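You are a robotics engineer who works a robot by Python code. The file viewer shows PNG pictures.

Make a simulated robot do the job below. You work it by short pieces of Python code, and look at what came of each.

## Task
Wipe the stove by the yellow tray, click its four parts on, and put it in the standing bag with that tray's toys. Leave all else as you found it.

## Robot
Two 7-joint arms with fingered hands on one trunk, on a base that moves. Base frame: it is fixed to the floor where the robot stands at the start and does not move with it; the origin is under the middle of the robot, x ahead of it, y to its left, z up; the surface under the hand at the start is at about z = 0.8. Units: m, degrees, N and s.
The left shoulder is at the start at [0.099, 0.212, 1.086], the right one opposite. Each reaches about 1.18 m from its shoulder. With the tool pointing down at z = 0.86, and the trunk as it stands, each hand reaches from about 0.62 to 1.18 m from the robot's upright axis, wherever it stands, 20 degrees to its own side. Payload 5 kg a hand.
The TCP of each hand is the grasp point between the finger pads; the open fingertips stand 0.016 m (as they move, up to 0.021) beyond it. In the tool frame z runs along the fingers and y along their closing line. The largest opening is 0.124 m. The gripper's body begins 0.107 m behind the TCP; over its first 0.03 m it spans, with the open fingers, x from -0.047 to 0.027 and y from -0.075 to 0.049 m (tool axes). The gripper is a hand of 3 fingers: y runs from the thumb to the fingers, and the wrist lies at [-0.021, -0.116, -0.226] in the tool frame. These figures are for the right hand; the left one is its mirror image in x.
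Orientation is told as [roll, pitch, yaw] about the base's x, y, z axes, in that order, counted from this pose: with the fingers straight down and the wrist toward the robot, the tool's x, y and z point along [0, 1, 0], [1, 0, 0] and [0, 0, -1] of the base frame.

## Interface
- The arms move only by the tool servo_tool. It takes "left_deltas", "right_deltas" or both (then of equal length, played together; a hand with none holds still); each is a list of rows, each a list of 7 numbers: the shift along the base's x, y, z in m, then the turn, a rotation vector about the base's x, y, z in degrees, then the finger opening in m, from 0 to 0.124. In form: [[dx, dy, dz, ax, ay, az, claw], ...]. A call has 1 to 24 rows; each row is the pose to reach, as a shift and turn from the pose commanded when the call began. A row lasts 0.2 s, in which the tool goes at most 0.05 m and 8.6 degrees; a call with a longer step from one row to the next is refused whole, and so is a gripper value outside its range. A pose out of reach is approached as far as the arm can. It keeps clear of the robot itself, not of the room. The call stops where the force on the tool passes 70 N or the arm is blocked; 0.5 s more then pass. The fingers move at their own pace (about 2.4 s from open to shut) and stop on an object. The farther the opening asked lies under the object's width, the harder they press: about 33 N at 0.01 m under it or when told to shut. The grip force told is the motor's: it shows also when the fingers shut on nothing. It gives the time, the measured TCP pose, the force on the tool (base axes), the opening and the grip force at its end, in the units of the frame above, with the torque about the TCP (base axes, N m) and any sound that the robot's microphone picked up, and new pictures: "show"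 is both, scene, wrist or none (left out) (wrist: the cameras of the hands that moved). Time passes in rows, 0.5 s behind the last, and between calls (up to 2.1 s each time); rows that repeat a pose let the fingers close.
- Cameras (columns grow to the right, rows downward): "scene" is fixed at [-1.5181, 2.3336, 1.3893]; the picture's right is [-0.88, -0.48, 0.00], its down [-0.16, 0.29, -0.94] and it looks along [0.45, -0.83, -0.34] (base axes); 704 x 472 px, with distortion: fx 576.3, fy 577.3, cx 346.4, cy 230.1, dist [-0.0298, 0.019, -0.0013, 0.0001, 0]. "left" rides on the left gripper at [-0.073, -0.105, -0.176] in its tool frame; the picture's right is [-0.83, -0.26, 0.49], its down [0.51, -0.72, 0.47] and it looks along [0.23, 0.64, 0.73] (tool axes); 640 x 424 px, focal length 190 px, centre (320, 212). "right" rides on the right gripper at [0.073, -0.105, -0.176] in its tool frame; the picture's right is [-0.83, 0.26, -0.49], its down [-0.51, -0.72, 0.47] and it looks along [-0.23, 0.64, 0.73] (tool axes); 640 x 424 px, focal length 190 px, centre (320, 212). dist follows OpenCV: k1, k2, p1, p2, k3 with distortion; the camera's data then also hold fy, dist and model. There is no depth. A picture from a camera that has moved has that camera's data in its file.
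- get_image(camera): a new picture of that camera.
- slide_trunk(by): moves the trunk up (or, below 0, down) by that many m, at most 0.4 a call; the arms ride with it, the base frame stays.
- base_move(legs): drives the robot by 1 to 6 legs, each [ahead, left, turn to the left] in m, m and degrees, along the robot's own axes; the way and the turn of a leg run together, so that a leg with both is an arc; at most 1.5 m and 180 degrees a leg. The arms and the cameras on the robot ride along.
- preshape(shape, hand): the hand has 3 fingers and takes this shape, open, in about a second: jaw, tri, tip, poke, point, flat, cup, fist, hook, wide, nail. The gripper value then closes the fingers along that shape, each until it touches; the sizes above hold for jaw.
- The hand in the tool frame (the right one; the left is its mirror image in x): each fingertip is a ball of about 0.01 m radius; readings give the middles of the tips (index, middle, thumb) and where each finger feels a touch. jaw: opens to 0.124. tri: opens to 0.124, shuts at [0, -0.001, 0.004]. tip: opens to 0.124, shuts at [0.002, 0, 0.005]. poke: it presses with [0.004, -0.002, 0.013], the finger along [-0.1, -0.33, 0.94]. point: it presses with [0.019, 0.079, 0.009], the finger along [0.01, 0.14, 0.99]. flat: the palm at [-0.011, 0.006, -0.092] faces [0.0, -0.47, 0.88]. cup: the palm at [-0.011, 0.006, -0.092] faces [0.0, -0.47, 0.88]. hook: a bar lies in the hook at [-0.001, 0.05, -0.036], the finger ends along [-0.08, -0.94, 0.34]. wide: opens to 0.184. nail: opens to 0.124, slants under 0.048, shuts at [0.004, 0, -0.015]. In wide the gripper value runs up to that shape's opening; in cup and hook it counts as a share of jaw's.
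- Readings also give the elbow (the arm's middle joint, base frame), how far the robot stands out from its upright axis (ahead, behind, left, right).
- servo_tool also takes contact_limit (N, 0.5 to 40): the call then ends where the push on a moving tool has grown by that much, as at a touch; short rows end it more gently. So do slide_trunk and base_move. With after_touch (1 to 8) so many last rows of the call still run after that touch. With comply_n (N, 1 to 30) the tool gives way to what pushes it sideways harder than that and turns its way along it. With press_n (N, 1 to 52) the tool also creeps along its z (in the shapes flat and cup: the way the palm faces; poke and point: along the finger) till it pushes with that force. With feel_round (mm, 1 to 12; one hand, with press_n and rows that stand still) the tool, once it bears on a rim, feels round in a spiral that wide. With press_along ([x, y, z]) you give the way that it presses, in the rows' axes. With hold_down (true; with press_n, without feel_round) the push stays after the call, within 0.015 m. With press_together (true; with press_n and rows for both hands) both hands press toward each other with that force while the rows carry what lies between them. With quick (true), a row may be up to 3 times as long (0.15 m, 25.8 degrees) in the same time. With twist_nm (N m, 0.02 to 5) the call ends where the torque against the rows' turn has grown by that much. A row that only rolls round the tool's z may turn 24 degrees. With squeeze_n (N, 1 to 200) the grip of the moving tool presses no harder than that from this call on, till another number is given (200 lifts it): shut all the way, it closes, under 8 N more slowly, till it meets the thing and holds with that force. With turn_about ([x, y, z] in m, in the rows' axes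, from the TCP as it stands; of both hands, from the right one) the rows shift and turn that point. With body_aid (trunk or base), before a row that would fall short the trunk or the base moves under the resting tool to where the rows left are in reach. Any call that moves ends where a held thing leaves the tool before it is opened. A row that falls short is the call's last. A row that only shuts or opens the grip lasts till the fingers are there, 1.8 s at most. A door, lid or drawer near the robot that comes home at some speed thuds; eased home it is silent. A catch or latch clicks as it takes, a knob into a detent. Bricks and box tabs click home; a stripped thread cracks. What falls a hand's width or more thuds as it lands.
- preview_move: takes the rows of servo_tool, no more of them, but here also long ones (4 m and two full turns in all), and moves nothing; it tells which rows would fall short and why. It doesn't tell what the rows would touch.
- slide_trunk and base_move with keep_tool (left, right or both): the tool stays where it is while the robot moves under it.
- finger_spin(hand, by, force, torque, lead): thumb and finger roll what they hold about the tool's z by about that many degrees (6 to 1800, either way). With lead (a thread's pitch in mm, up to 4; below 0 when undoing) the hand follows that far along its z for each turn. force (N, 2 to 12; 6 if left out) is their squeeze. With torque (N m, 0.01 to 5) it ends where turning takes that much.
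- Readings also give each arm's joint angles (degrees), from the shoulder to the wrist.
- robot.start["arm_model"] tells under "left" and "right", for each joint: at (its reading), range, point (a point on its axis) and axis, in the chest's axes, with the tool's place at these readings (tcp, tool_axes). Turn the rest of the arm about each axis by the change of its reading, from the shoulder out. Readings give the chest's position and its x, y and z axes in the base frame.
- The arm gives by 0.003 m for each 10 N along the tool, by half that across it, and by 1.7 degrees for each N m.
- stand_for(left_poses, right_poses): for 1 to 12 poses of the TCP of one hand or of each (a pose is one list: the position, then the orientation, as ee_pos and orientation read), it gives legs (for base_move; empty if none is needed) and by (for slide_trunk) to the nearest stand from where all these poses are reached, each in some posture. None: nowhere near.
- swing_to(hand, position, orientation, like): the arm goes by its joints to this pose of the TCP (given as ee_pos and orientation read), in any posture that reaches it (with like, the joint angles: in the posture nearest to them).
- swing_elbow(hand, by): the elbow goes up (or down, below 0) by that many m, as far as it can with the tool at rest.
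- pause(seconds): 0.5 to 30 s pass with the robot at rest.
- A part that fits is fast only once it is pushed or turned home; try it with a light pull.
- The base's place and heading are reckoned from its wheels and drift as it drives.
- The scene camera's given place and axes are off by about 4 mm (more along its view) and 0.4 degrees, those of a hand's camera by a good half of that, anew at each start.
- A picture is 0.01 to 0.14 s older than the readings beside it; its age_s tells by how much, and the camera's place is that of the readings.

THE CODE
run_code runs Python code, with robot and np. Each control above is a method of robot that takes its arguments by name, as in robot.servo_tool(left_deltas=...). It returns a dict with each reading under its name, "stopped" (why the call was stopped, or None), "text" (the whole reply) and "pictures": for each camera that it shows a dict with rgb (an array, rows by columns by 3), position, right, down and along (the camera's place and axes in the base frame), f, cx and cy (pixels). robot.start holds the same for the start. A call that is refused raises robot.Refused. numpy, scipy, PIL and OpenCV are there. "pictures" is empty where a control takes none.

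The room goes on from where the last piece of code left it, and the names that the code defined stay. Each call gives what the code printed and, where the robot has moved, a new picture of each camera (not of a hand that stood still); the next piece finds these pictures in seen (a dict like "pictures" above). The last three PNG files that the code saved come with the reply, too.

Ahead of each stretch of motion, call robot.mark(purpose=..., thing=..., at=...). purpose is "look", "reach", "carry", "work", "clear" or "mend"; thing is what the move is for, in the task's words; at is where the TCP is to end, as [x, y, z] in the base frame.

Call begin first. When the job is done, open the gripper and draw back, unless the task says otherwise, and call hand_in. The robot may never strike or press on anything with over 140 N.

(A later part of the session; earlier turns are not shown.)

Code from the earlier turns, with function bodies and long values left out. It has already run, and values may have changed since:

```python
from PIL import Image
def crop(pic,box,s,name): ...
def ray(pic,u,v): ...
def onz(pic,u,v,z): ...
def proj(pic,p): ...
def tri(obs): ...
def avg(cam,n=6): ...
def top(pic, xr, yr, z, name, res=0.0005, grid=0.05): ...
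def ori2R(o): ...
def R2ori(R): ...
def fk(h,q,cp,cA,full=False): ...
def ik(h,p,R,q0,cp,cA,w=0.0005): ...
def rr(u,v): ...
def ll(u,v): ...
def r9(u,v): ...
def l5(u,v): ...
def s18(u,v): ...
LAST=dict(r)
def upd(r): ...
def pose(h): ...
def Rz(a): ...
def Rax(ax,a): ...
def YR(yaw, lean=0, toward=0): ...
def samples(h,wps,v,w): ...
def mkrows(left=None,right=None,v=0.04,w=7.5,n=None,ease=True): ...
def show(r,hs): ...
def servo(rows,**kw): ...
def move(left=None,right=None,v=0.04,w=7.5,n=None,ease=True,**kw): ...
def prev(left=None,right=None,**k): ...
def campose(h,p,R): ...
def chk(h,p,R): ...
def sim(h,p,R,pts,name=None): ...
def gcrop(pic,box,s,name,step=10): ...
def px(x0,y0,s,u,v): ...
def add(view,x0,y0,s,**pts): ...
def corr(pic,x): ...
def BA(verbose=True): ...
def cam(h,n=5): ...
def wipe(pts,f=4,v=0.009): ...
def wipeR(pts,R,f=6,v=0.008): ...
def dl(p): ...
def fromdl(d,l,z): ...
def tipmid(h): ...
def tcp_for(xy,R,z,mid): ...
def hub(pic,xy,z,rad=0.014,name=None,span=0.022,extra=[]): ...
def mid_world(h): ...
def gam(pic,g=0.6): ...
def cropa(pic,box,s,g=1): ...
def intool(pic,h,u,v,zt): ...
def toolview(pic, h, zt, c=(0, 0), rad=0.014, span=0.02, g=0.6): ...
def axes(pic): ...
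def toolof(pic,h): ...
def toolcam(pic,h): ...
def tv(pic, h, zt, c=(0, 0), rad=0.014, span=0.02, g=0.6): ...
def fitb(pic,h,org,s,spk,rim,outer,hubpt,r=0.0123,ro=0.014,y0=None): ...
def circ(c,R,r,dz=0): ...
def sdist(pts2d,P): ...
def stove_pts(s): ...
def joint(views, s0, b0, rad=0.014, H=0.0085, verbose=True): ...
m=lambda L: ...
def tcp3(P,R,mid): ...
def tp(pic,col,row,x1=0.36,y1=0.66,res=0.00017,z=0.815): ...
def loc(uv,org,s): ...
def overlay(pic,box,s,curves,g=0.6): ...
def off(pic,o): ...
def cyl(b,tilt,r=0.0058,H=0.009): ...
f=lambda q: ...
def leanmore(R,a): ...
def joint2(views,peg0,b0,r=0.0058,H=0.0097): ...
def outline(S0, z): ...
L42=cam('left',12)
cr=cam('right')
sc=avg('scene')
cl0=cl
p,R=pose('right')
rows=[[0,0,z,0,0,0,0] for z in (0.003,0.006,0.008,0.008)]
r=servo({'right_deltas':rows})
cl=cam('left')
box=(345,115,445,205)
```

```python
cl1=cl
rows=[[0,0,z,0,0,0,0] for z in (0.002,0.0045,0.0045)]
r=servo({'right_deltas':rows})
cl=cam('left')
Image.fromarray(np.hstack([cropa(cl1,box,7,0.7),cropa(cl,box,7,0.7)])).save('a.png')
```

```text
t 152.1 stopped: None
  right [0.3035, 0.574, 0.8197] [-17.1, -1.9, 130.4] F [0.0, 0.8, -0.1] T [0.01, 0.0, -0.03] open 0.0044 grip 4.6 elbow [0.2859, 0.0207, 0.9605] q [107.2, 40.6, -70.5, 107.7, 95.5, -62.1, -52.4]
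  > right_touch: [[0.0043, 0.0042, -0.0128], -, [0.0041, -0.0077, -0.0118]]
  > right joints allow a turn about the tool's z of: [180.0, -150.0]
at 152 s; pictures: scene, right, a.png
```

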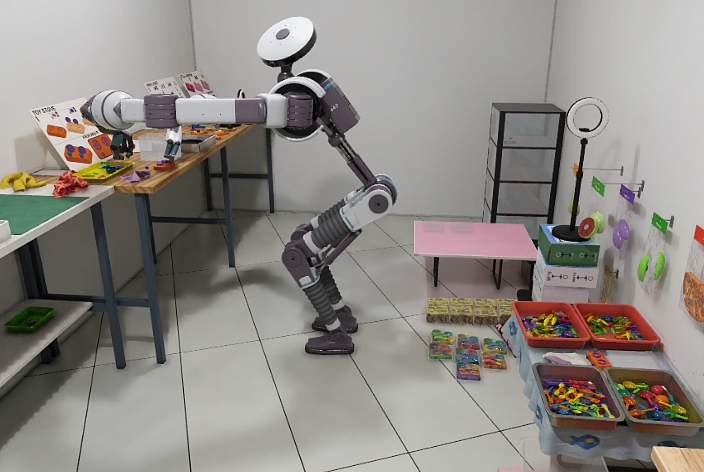

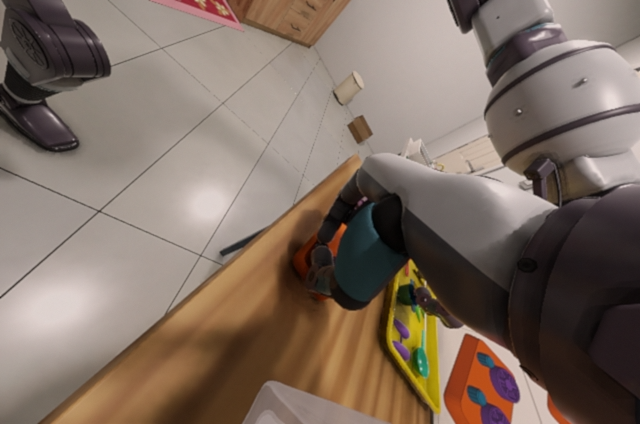

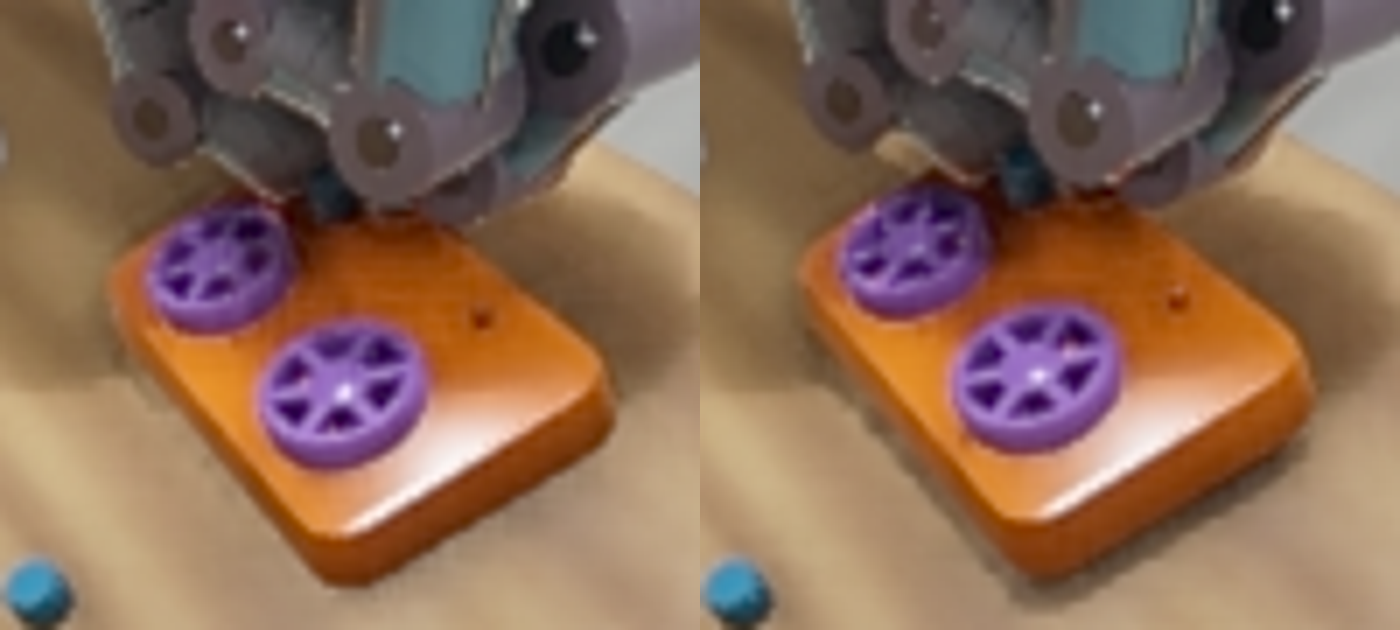

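```python
p,R=pose('right')
cr=cam('right')
gcrop(gam(cl,0.6),(340,60,470,170),9,'a.png')
gcrop(gam(cr,0.6),(280,190,380,320),8,'b.png')
def tool(pt,h='right'):
    p,R=pose(h);return R.T@(np.array(pt)-p)
print(LAST['right_fingertips'])
print(tool(cl['position']))
kA=np.array([0.3812,0.6301]);kL=np.array([0.286,0.609])
for yaw in(-60,-73,-85,-95):
    chk('left',[*kA,0.80],YR(yaw));chk('left',[*kL,0.812],YR(yaw))
```

```text
[[0.0056, 0.0111, -0.0146], [-0.0133, -0.0029, -0.0683], [0.0026, -0.0142, -0.0164]]
[-0.20416553  0.17232138 -0.14436823]
left q [-47. 144.  74.  90. 120. -48. -43.] err 0.0 0.0 elbow [-0.053  0.92   1.116] wrist [0.342 0.741 1.025]
left q [-41. 136.  68. 107. 115. -42. -33.] err 0.0 0.0 elbow [-0.114  0.953  1.149] wrist [0.247 0.72  1.037]
left q [-49. 146.  76.  84. 127. -56. -59.] err 0.0 0.0 elbow [-0.037  0.91   1.104] wrist [0.368 0.747 1.025]
left q [-43. 138.  71. 102. 124. -50. -51.] err 0.0 0.0 elbow [-0.099  0.947  1.136] wrist [0.273 0.726 1.037]
left q [-58. 147.  90.  81. 121. -69. -67.] err 0.003 1.1 elbow [-0.03   0.904  1.049] wrist [0.385 0.75  1.025]
left q [-45. 140.  73.  98. 129. -58. -64.] err 0.0 0.0 elbow [-0.082  0.938  1.127] wrist [0.297 0.726 1.037]
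left q [-58. 147.  90.  80. 123. -72. -76.] err 0.0108 3.9 elbow [-0.03   0.904  1.049] wrist [0.386 0.752 1.025]
left q [-46. 142.  74.  95. 131. -64. -74.] err 0.0 0.0 elbow [-0.066  0.929  1.121] wrist [0.317 0.722 1.037]
at 152 s; pictures: a.png, b.png
```

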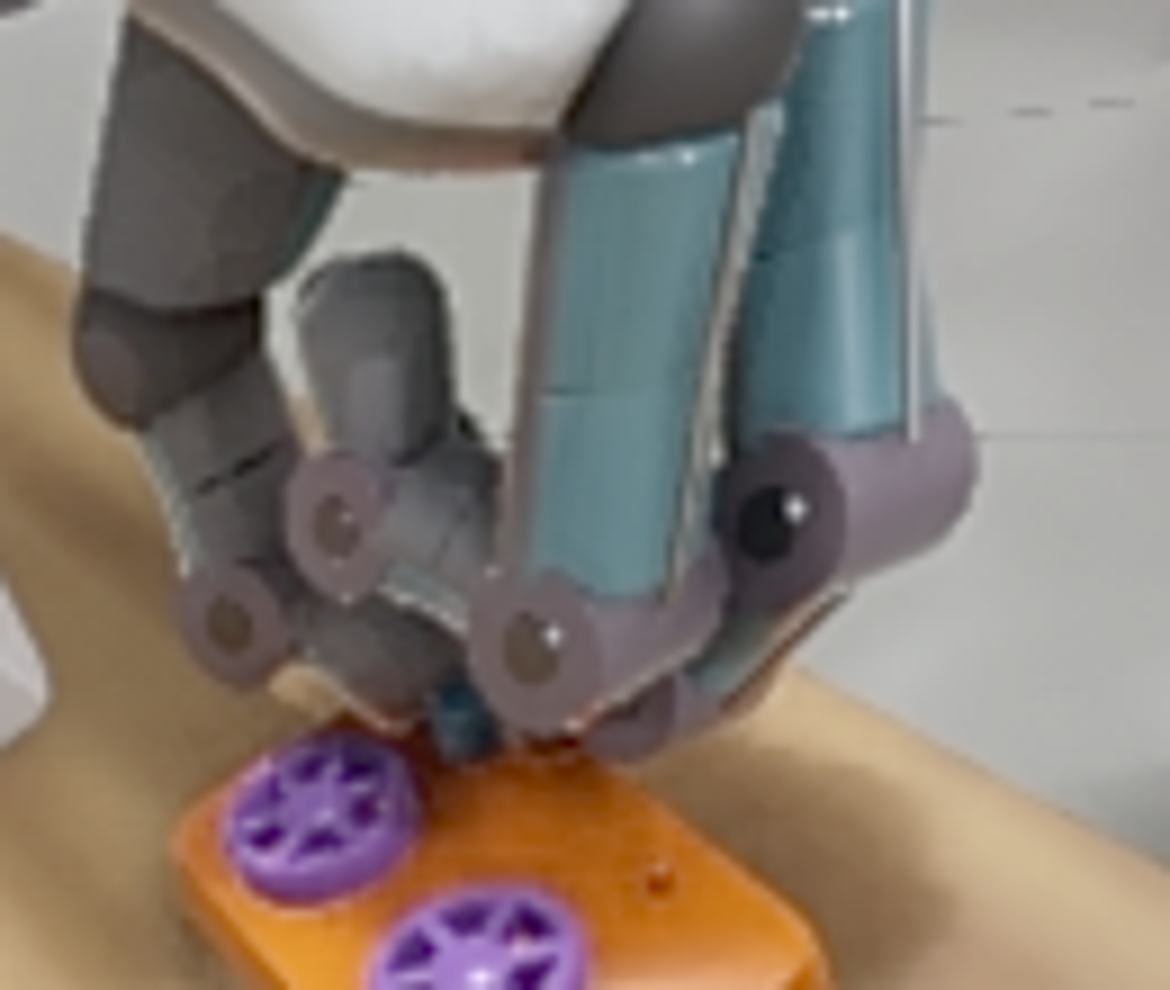

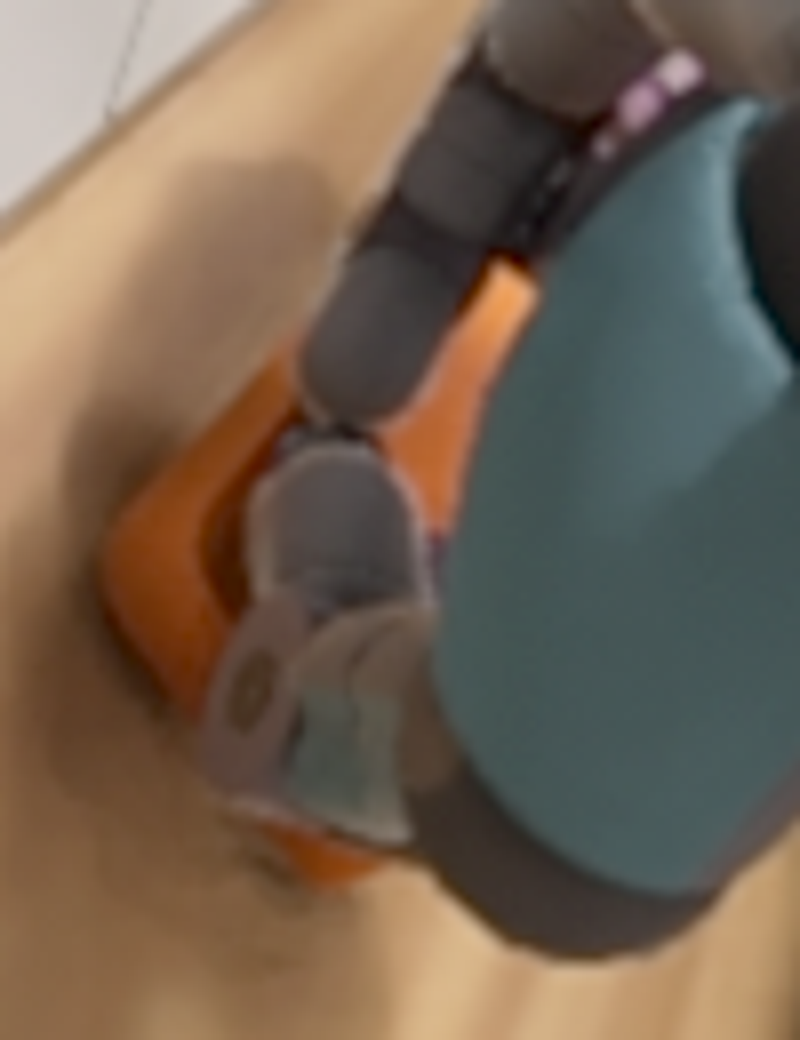

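```python
def onplane_tool(pic,u,v,h,x):
    p,R=pose(h);o,d=ray(pic,u,v);o=R.T@(o-p);d=R.T@d
    return o+d*(x-o[0])/d[0]
for nm,(u,v),x in [('idx DIP',(640,715),-0.003),('idx PIP',(772,522),-0.002),('th DIP',(228,625),-0.008),('mid PIP',(540,648),-0.027),('knob',(462,720),0.004)]:
    print(nm,[onplane_tool(cl,*px(340,60,9,u,v),'right',x+e).round(4) for e in(0,0.003)])
print(onplane_tool(cr,*px(280,190,8,250,692),'right',0.012))
```

```text
idx DIP [array([-0.003 ,  0.0297, -0.0159]), array([ 0.    ,  0.0276, -0.0139])]
idx PIP [array([-0.002 ,  0.0462, -0.0432]), array([ 0.001 ,  0.0443, -0.0417])]
th DIP [array([-0.008 , -0.0428, -0.0213]), array([-0.005 , -0.0461, -0.0195])]
mid PIP [array([-0.027 ,  0.0326, -0.0376]), array([-0.024 ,  0.0302, -0.0358])]
knob [array([ 0.004 , -0.0066, -0.005 ]), array([ 0.007 , -0.0092, -0.003 ])]
[ 0.012      -0.04556748 -0.02499149]
at 152 s; pictures: none, as the robot has not moved
```

```python
im=hub(cl,(0.3812,0.6301),0.8095,rad=0.0058,name='a.png',span=0.02)
for yaw,P in((15,[0.204,0.751,0.85]),(0,[0.23,0.76,0.85]),(-10,[0.24,0.76,0.85])):
    chk('left',P,YR(yaw))
RK=YR(89,10,179)
print(R2ori(RK))
chk('right',[0.381,0.63,0.80],RK);chk('right',[0.286,0.609,0.815],RK)
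p,R=pose('right');pl,Rl=pose('left')
prev(left=[([0.33,0.78,0.87],YR(-40),0.024),([0.215,0.755,0.855],YR(8),0.024)],right=[(p+[0,0,0.03],R,0.024),([0.381,0.63,0.84],RK,0.024)])
```

```text
left q [-20. 121.  50. 128.  60. -55.  73.] err 0.0 0.0 elbow [-0.258  0.985  1.21 ] wrist [0.087 0.742 1.075]
left q [-21. 121.  50. 122.  69. -44.  50.] err 0.0 0.0 elbow [-0.256  0.986  1.206] wrist [0.114 0.781 1.075]
left q [-22. 122.  51. 119.  79. -39.  32.] err 0.0 0.0 elbow [-0.252  0.986  1.204] wrist [0.13  0.801 1.075]
[-10.   0.  89.]
right q [106.  32. -70. 100.  68. -64.  -6.] err 0.0 0.0 elbow [0.294 0.084 0.946] wrist [0.361 0.515 1.026]
right q [108.  36. -73. 115.  64. -66.   8.] err 0.0 0.0 elbow [0.294 0.059 0.959] wrist [0.266 0.494 1.041]
every row is in reach
left fingertips at the last pose, as now bent (base frame): [[0.237, 0.756, 0.87], [0.208, 0.77, 0.912], [0.191, 0.751, 0.872]]
right fingertips at the last pose, as now bent (base frame): [[0.374, 0.64, 0.853], [0.383, 0.626, 0.909], [0.376, 0.614, 0.855]]
at 152 s; pictures: scene, a.png
```

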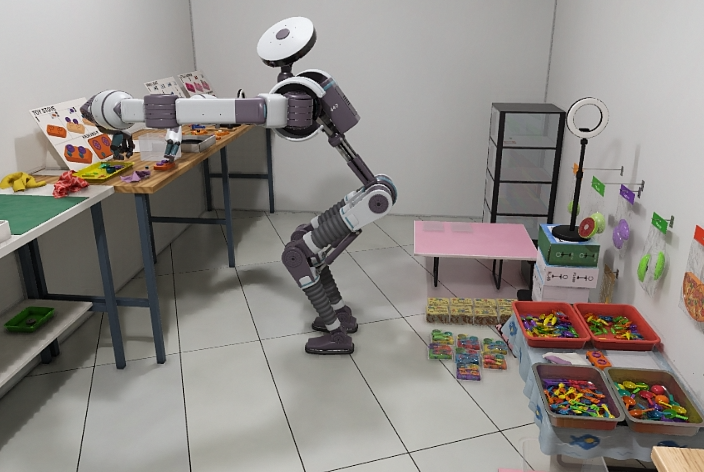

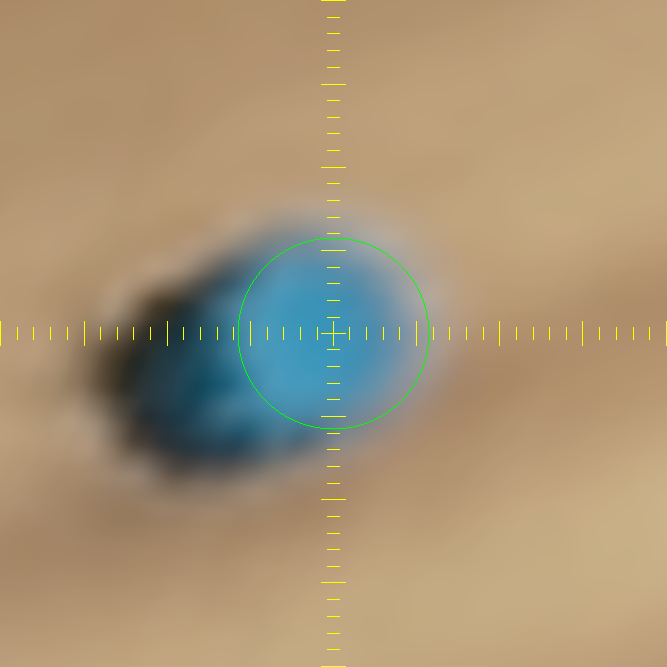

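```python
p,R=pose('right')
robot.mark(purpose="clear",thing="stove knob",at=(p-[0,0,0.004]).tolist())
rows=[[0,0,-0.002,0,0,0,0],[0,0,-0.004,0,0,0,0],[0,0,-0.004,0,0,0,0.022],[0,0,-0.004,0,0,0,0.022]]
r=servo({'right_deltas':rows})
print(LAST['right_fingertips'])
cl2=cl;cl=cam('left')
Image.fromarray(np.hstack([cropa(cl1,box,7,0.7),cropa(cl,box,7,0.7)])).save('a.png')
```

```text
t 154.1 stopped: None
  right [0.3051, 0.5728, 0.8147] [-17.1, -1.9, 130.4] F [0.1, -0.3, 0.2] T [0.02, 0.01, 0.0] open 0.0218 grip 0.1 elbow [0.2846, 0.0162, 0.9615] q [106.9, 40.6, -70.6, 107.7, 95.4, -62.0, -52.7]
  > left_mean force: [0.19, 0.02, -0.1]
  > right_mean force: [0.07, 0.28, -0.22]
  > right joints allow a turn about the tool's z of: [180.0, -150.0]
[[0.0054, 0.0207, -0.0139], [-0.0134, -0.0039, -0.0569], [0.0029, -0.022, -0.0156]]
at 154 s; pictures: scene, right, a.png
```

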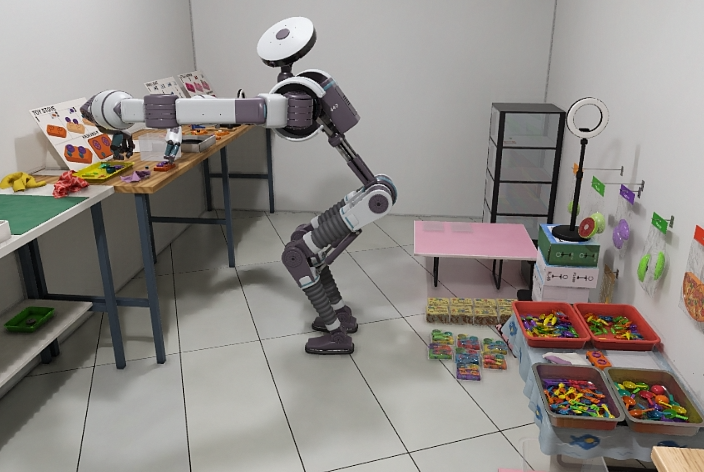

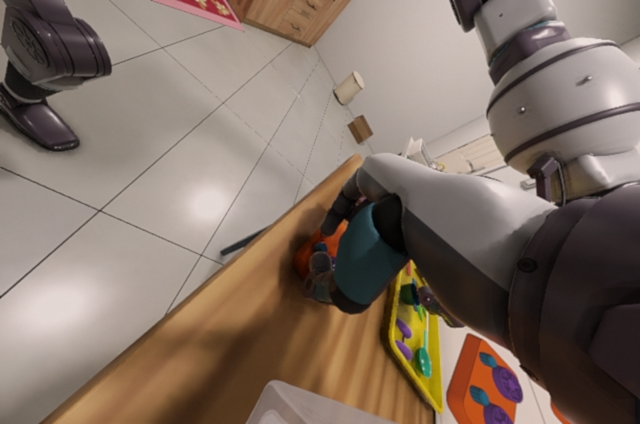

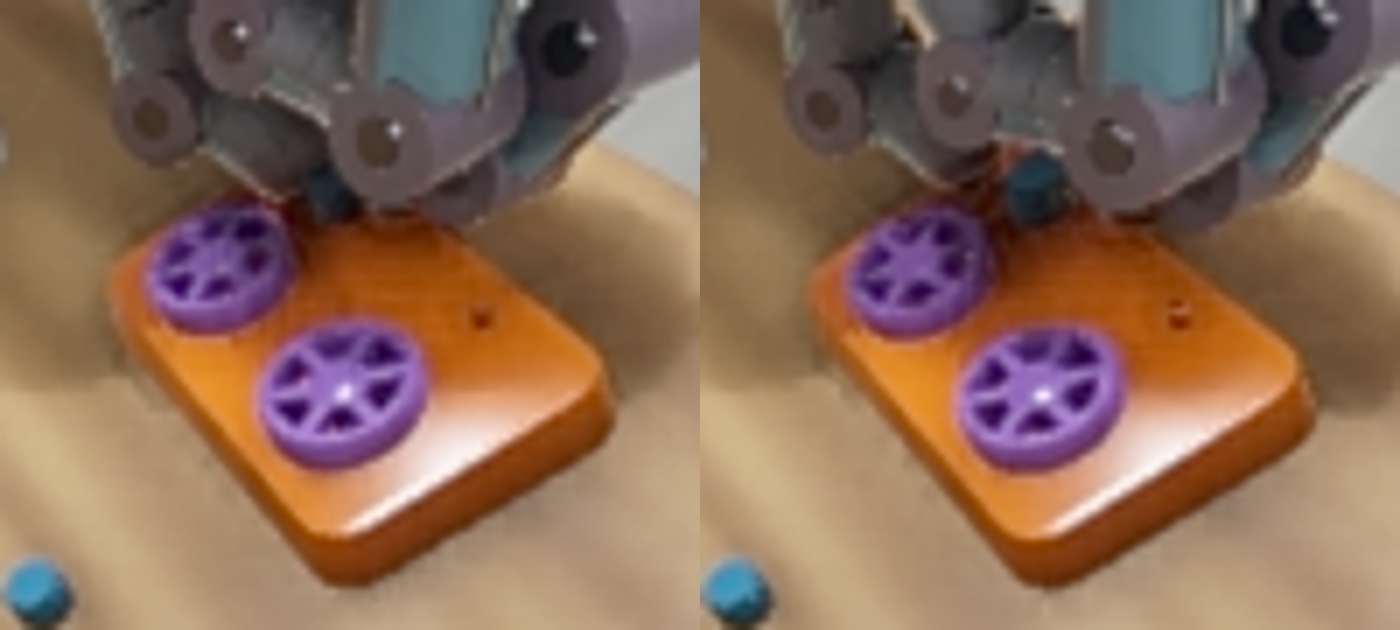

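```python
clOld=cl
MID=np.array([0.004,-0.0007,-0.0148])
kA=np.array([0.3815,0.631])
p,R=pose('right')
T=tcp_for(kA,RK,0.815,MID)
robot.mark(purpose="reach",thing="last stove knob",at=T.tolist())
r=move(left=[([0.39,0.745,0.87],YR(-62),0.024),([0.32,0.785,0.875],YR(-35),0.024),([0.215,0.755,0.855],YR(8),0.024)],
       right=[(p+[0,0,0.02],R,0.022),(p+[0.015,0.005,0.04],YR(122,15,212),0.024),(T+[-0.01,-0.008,0.03],YR(93,10,183),0.024),(T,RK,0.024)],v=0.025,w=7)
cl=cam('left');cr=cam('right')
Image.fromarray(gam(cl,0.7)['rgb']).resize((1280,848),Image.BICUBIC).save('a.png')
Image.fromarray(gam(cr,0.7)['rgb']).resize((1280,848),Image.BICUBIC).save('b.png')
Image.fromarray(np.hstack([hub(cl,kA,0.8095,0.0058,span=0.02),hub(cr,kA,0.8095,0.0058,span=0.02)])).save('c.png')
print(LAST['right_fingertips'])
```

```text
t 157.3 stopped: None
  left [0.2135, 0.7578, 0.8541] [0.0, 0.0, 8.3] F [0.1, 0.2, 0.1] T [-0.05, 0.02, -0.01] open 0.0254 grip 0.0 elbow [-0.2679, 0.9953, 1.1717] q [-27.0, 118.0, 59.2, 126.0, 63.8, -54.0, 59.4]
  right [0.3895, 0.632, 0.8155] [-9.9, 0.0, 89.0] F [-0.1, 0.4, 0.9] T [0.01, -0.03, -0.04] open 0.023 grip 0.1 elbow [0.3052, 0.0813, 0.9828] q [112.3, 33.2, -75.3, 98.9, 72.1, -60.8, -4.8]
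  > left joints allow a turn about the tool's z of: [220.0, -120.0]
  > right joints allow a turn about the tool's z of: [160.0, -170.0]
[[0.005, 0.022, -0.014], [-0.0134, -0.0039, -0.0569], [0.0025, -0.0233, -0.0158]]
at 157 s; pictures: scene, right, left, a.png, b.png, c.png
```

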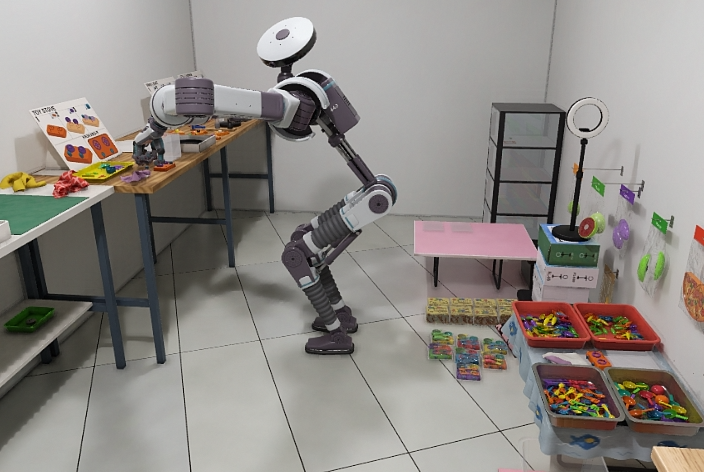

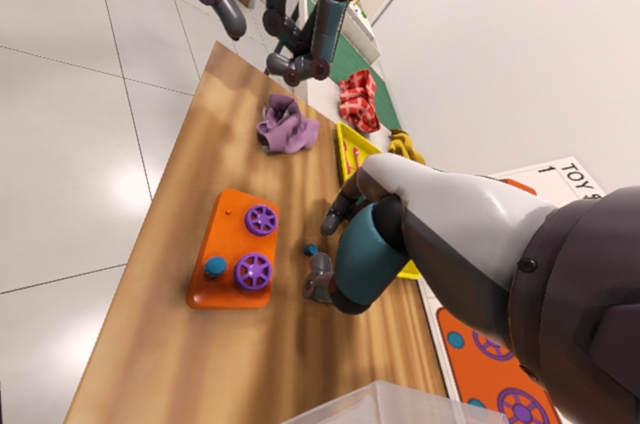

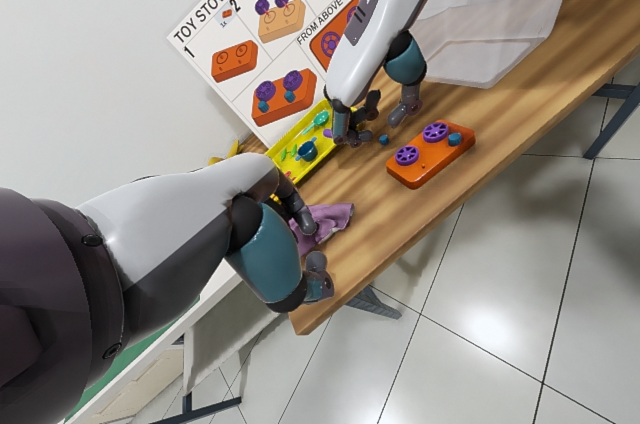

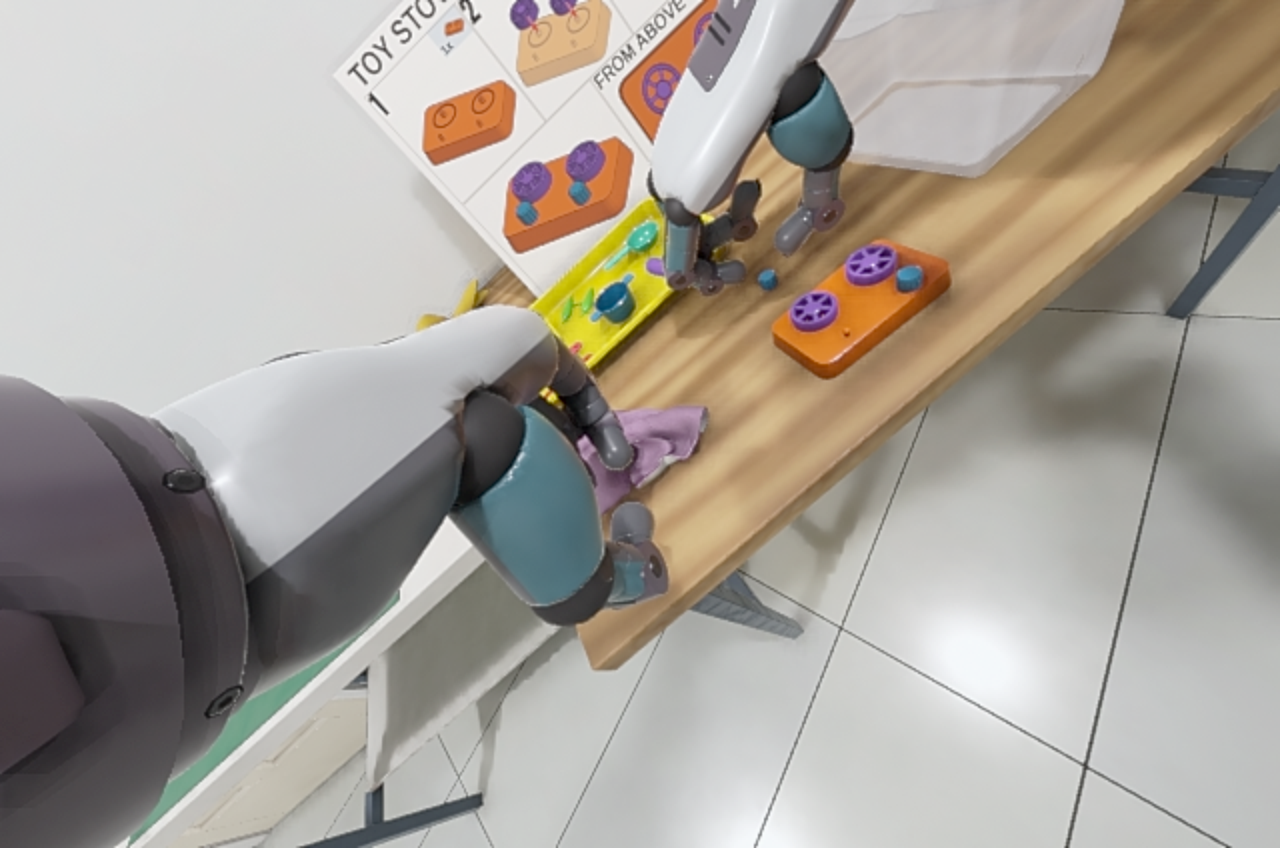

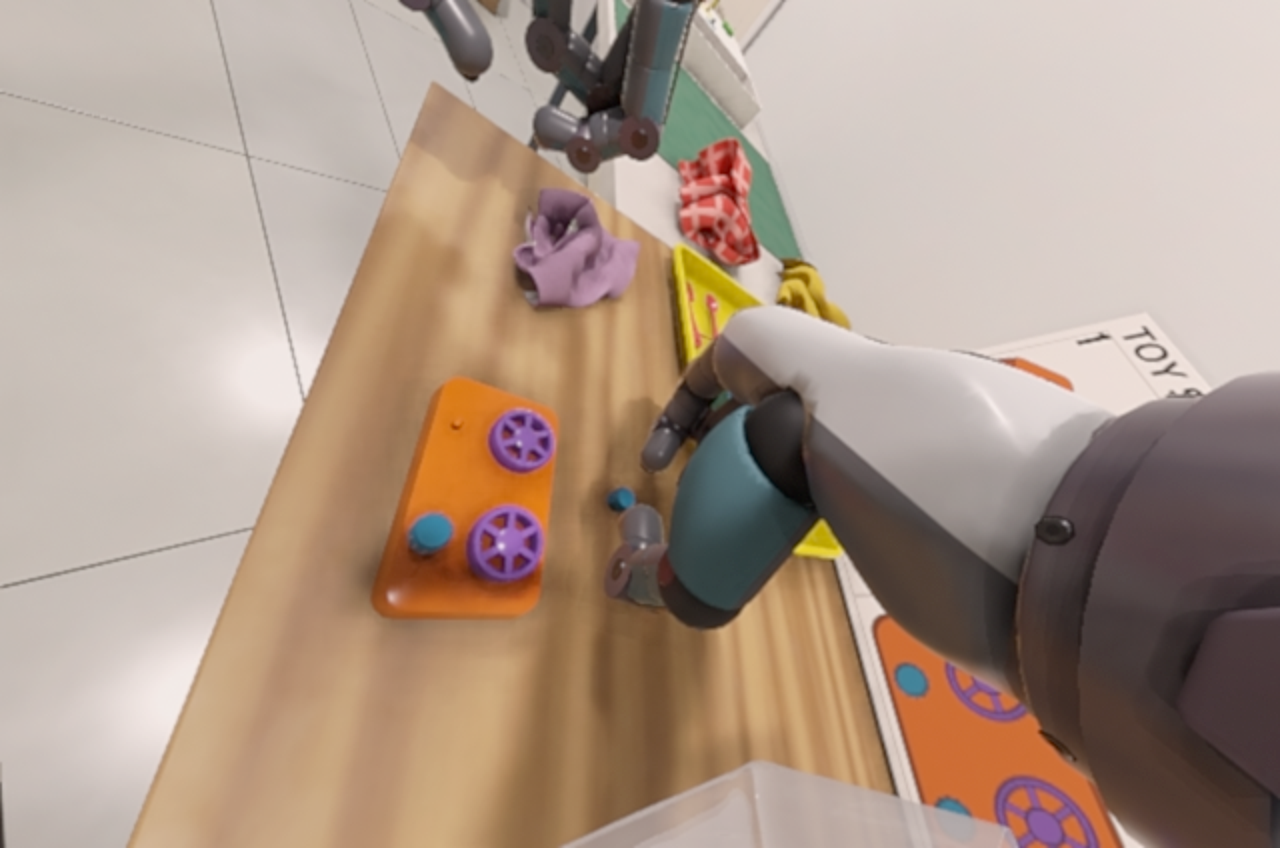

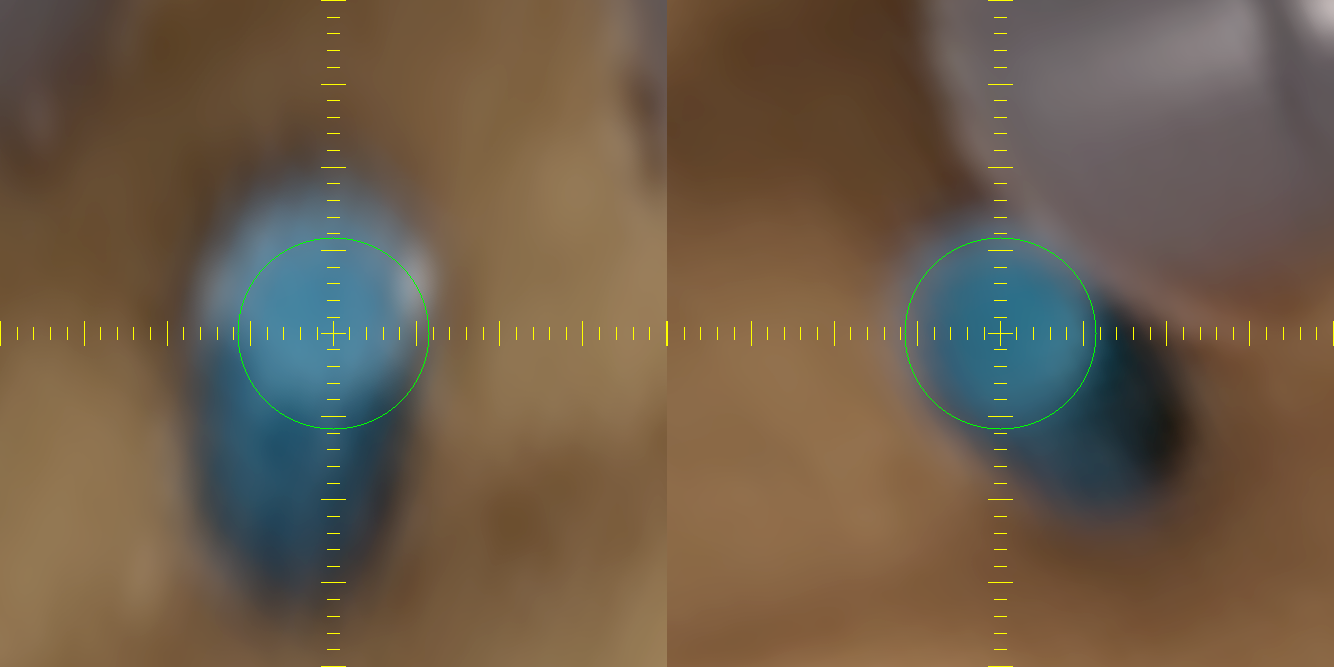

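```python
def ball(pic,c,r):
    d=c-np.array(pic['position']);d/=np.linalg.norm(d);a=np.cross(d,[0,0,1.]);a/=np.linalg.norm(a);b=np.cross(d,a)
    t=np.linspace(0,2*np.pi,40)[:,None];return c+r*(a*np.cos(t)+b*np.sin(t))
def tipsw(h):
    p,R=pose(h);return [p+R@np.array(t) for t in LAST[h+'_fingertips']]
tw=tipsw('right');print(np.round(tw,4),(tw[0]+tw[2])/2)
ims=[]
for pic in(cl,cr):
    u,v=proj(pic,np.r_[kA,0.818]).round().astype(int);bx=(u-32,v-32,u+32,v+32)
    ims.append(overlay(pic,bx,11,[(ball(pic,tw[0],0.0093),(255,0,0)),(ball(pic,tw[2],0.0093),(255,0,0))]+cyl(np.array([0.382,0.6313,0.80]),(0,0),H=0.0095)))
Image.fromarray(np.hstack(ims)).save('a.png')
```

```text
[[0.3826 0.6541 0.8284]
 [0.3928 0.628  0.8739]
 [0.3839 0.6088 0.8306]] [0.38323371 0.63145928 0.82953339]
at 157 s; pictures: a.png
```

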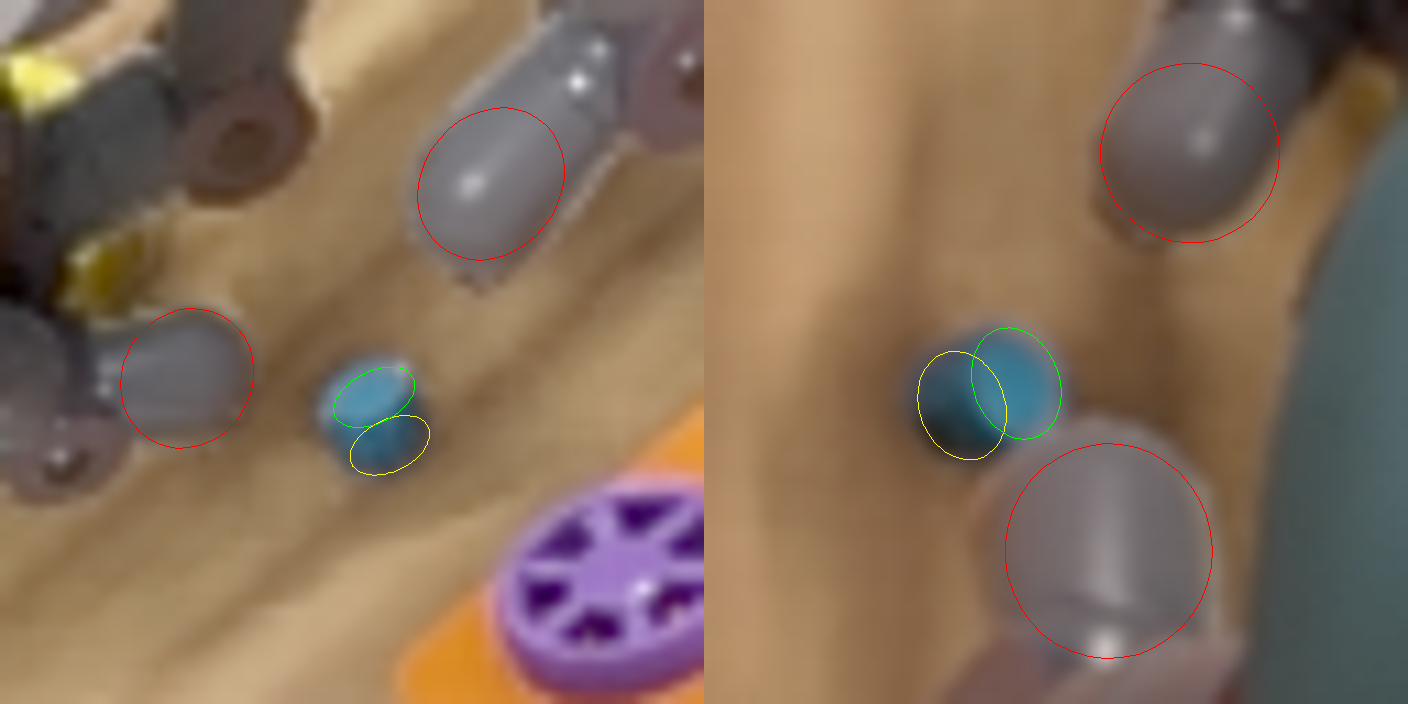

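```python
robot.mark(purpose="reach",thing="last stove knob",at=[0.3885,0.632,0.797])
r=servo({'right_deltas':[[-0.001,0,-0.008,0,0,0,0.024],[-0.001,0,-0.015,0,0,0,0.024]]})
r=servo({'right_deltas':[[0,0,0,0,0,0,0.024]]*3},press_n=3,press_along=[0,0,-1])
def look2(P,hw=32,extra=[],name='a.png',s=11):
    global cl,cr
    cl=cam('left');cr=cam('right');tw=tipsw('right');ims=[]
    for pic in(cl,cr):
        u,v=proj(pic,np.array(P)).round().astype(int);bx=(u-hw,v-hw,u+hw,v+hw);print('box',bx)
        ims.append(overlay(pic,bx,s,[(ball(pic,tw[0],0.0093),(255,0,0)),(ball(pic,tw[2],0.0093),(255,0,0))]+extra))
    Image.fromarray(np.hstack(ims)).save(name);print('tips',np.round([tw[0],tw[2],(tw[0]+tw[2])/2],4))
look2([*kA,0.81],extra=cyl(np.array([0.382,0.6313,0.80]),(0,0),H=0.0095))
```

```text
t 158.1 stopped: None
  right [0.3864, 0.6296, 0.7994] [-9.8, 0.0, 89.0] F [1.5, 0.4, 0.0] T [-0.01, -0.02, -0.03] open 0.023 grip 0.2 elbow [0.3014, 0.0792, 0.9749] q [111.0, 33.3, -75.6, 99.1, 71.0, -60.0, -4.8]
  > right joints allow a turn about the tool's z of: [160.0, -170.0]
t 159.0 stopped: None
  right [0.3874, 0.6312, 0.7965] [-9.9, -0.1, 89.0] F [1.3, 1.2, 3.0] T [0.08, 0.03, 0.0] open 0.0235 grip 0.0 elbow [0.3017, 0.0827, 0.9709] q [110.8, 33.3, -75.7, 99.0, 70.8, -59.7, -4.8]
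  > left_mean force: [-0.04, -0.1, 0.01]
  > right_mean force: [0.12, -0.06, 0.85]
  > right_touch: [[0.0107, 0.0155, -0.005], -, -]
  > right joints allow a turn about the tool's z of: [160.0, -170.0]
box (np.int64(351), np.int64(105), np.int64(415), np.int64(169))
box (np.int64(291), np.int64(212), np.int64(355), np.int64(276))
tips [[0.3805 0.6533 0.8095]
 [0.3818 0.608  0.8116]
 [0.3811 0.6306 0.8105]]
at 159 s; pictures: scene, right, a.png
```

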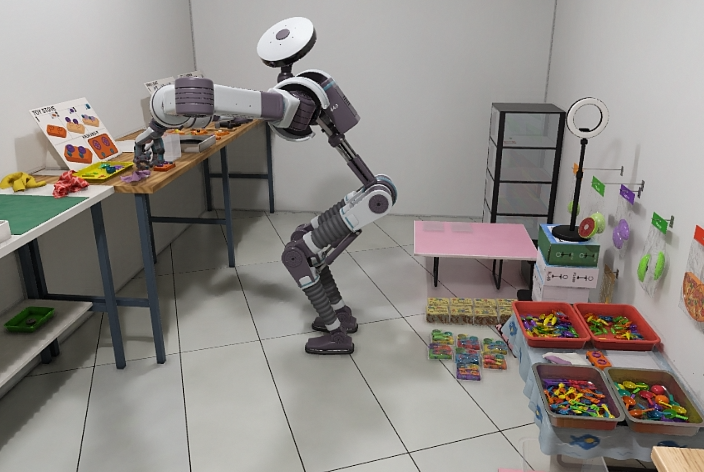

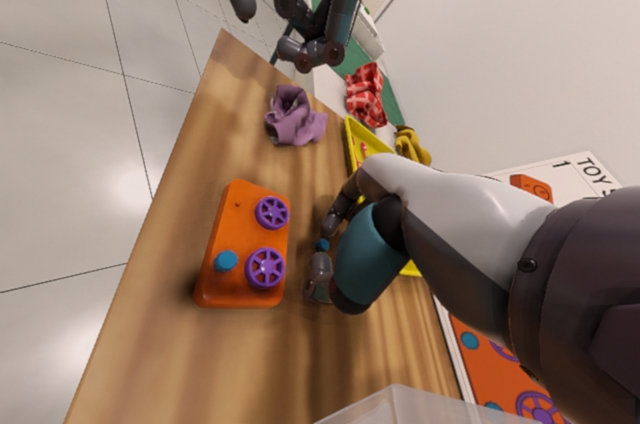

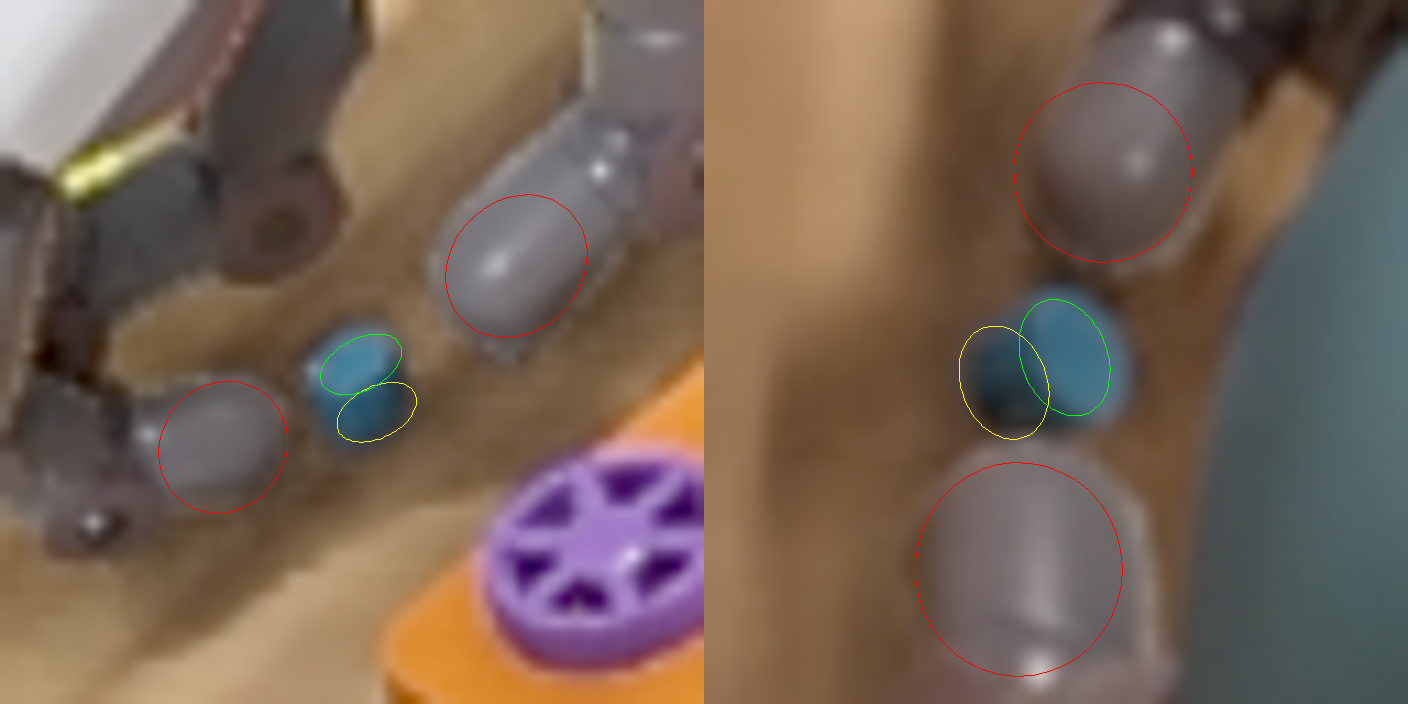

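```python
r=servo({'right_deltas':[[0,0,0,0,0,0,0.0]]*2},press_n=2,press_along=[0,0,-1],squeeze_n=7)
print(LAST['right_fingertips'])
look2([*kA,0.81],extra=cyl(np.array([0.382,0.6313,0.80]),(0,0),H=0.0095))
```

```text
t 160.5 stopped: None
  right [0.387, 0.6308, 0.7963] [-9.9, 0.0, 89.0] F [-0.6, 0.5, 1.3] T [0.01, 0.02, -0.01] open 0.0078 grip 3.1 elbow [0.3017, 0.0827, 0.9709] q [110.8, 33.3, -75.7, 99.0, 70.9, -59.8, -4.8]
  > left_mean force: [-0.23, -0.03, 0.18]
  > right_mean force: [-0.36, 0.39, 1.46]
  > right_touch: [[0.006, 0.0053, -0.0098], -, [0.0019, -0.0071, -0.0137]]
  > right joints allow a turn about the tool's z of: [160.0, -170.0]
[[0.0067, 0.0116, -0.0152], [-0.0123, -0.0045, -0.0618], [0.0027, -0.0163, -0.0169]]
box (np.int64(351), np.int64(105), np.int64(415), np.int64(169))
box (np.int64(292), np.int64(212), np.int64(356), np.int64(276))
tips [[0.378  0.6426 0.8101]
 [0.3812 0.6146 0.8125]
 [0.3796 0.6286 0.8113]]
at 160 s; pictures: scene, right, a.png
```

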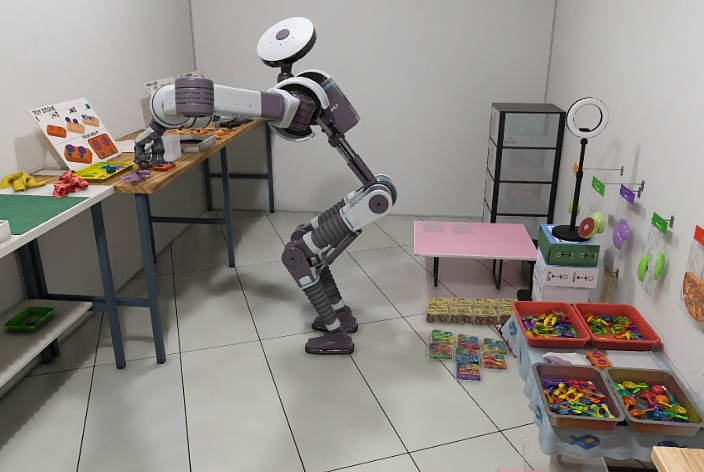

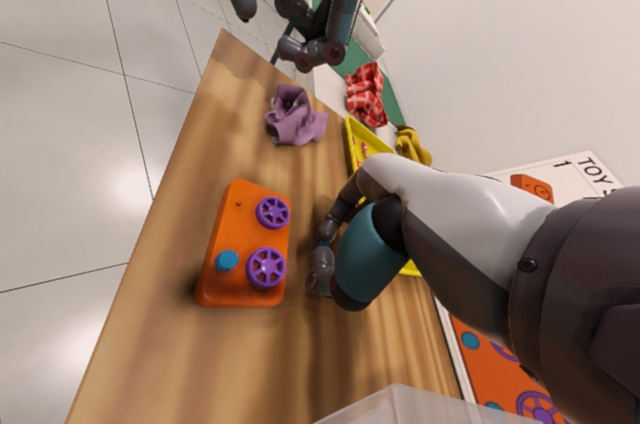

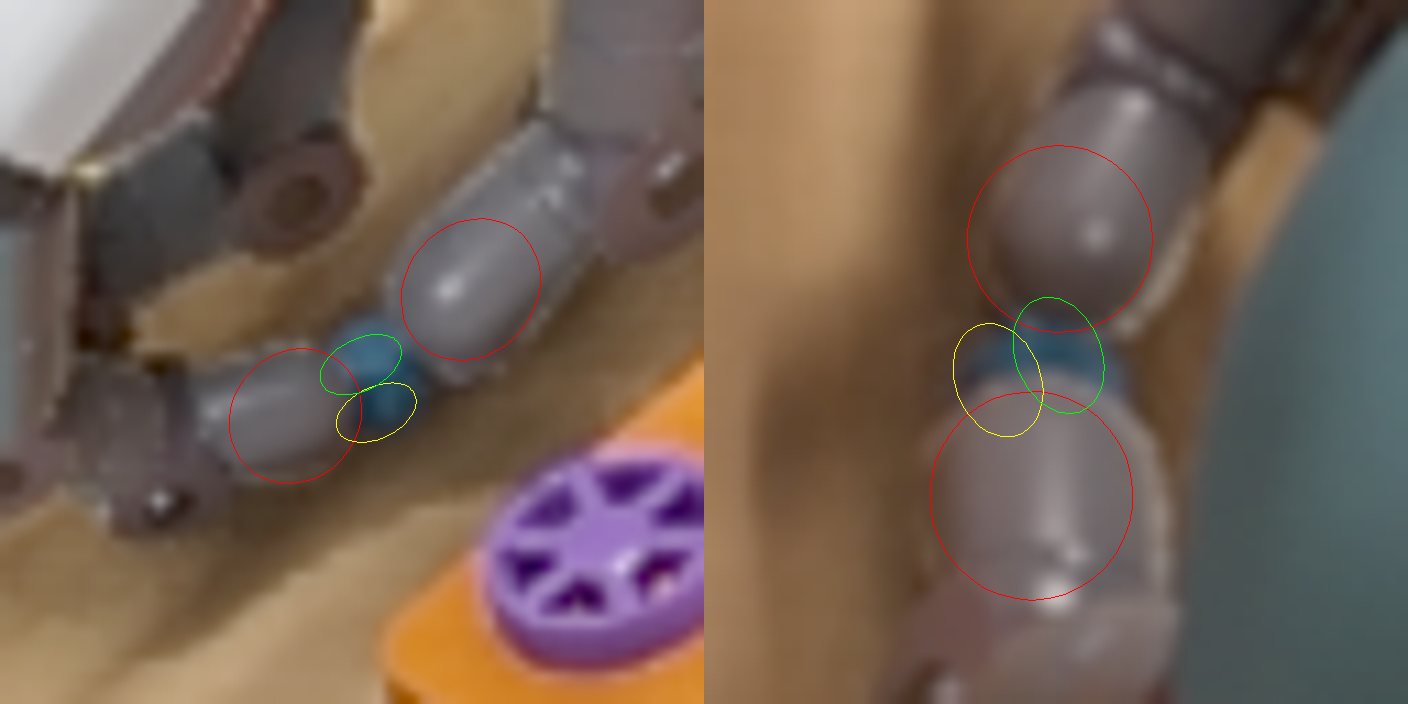

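```python
clP,crP=cl,cr
kL=np.array([0.286,0.609])
Image.fromarray(np.hstack([hub(cl,kL,0.8173,0.0015,span=0.02),hub(cr,kL,0.8173,0.0015,span=0.02)])).save('a.png')
Image.fromarray(np.hstack([top(gam(c,0.7),(0.26,0.37),(0.53,0.66),0.8235,None,res=0.0002,grid=0.01) for c in(cl,cr)])).save('b.png')
knob_tool_pick=tool([0.3815,0.6295,0.80]);print(knob_tool_pick)
```

```text
[ 0.00475879 -0.00139579 -0.00458647]
at 160 s; pictures: a.png, b.png
```

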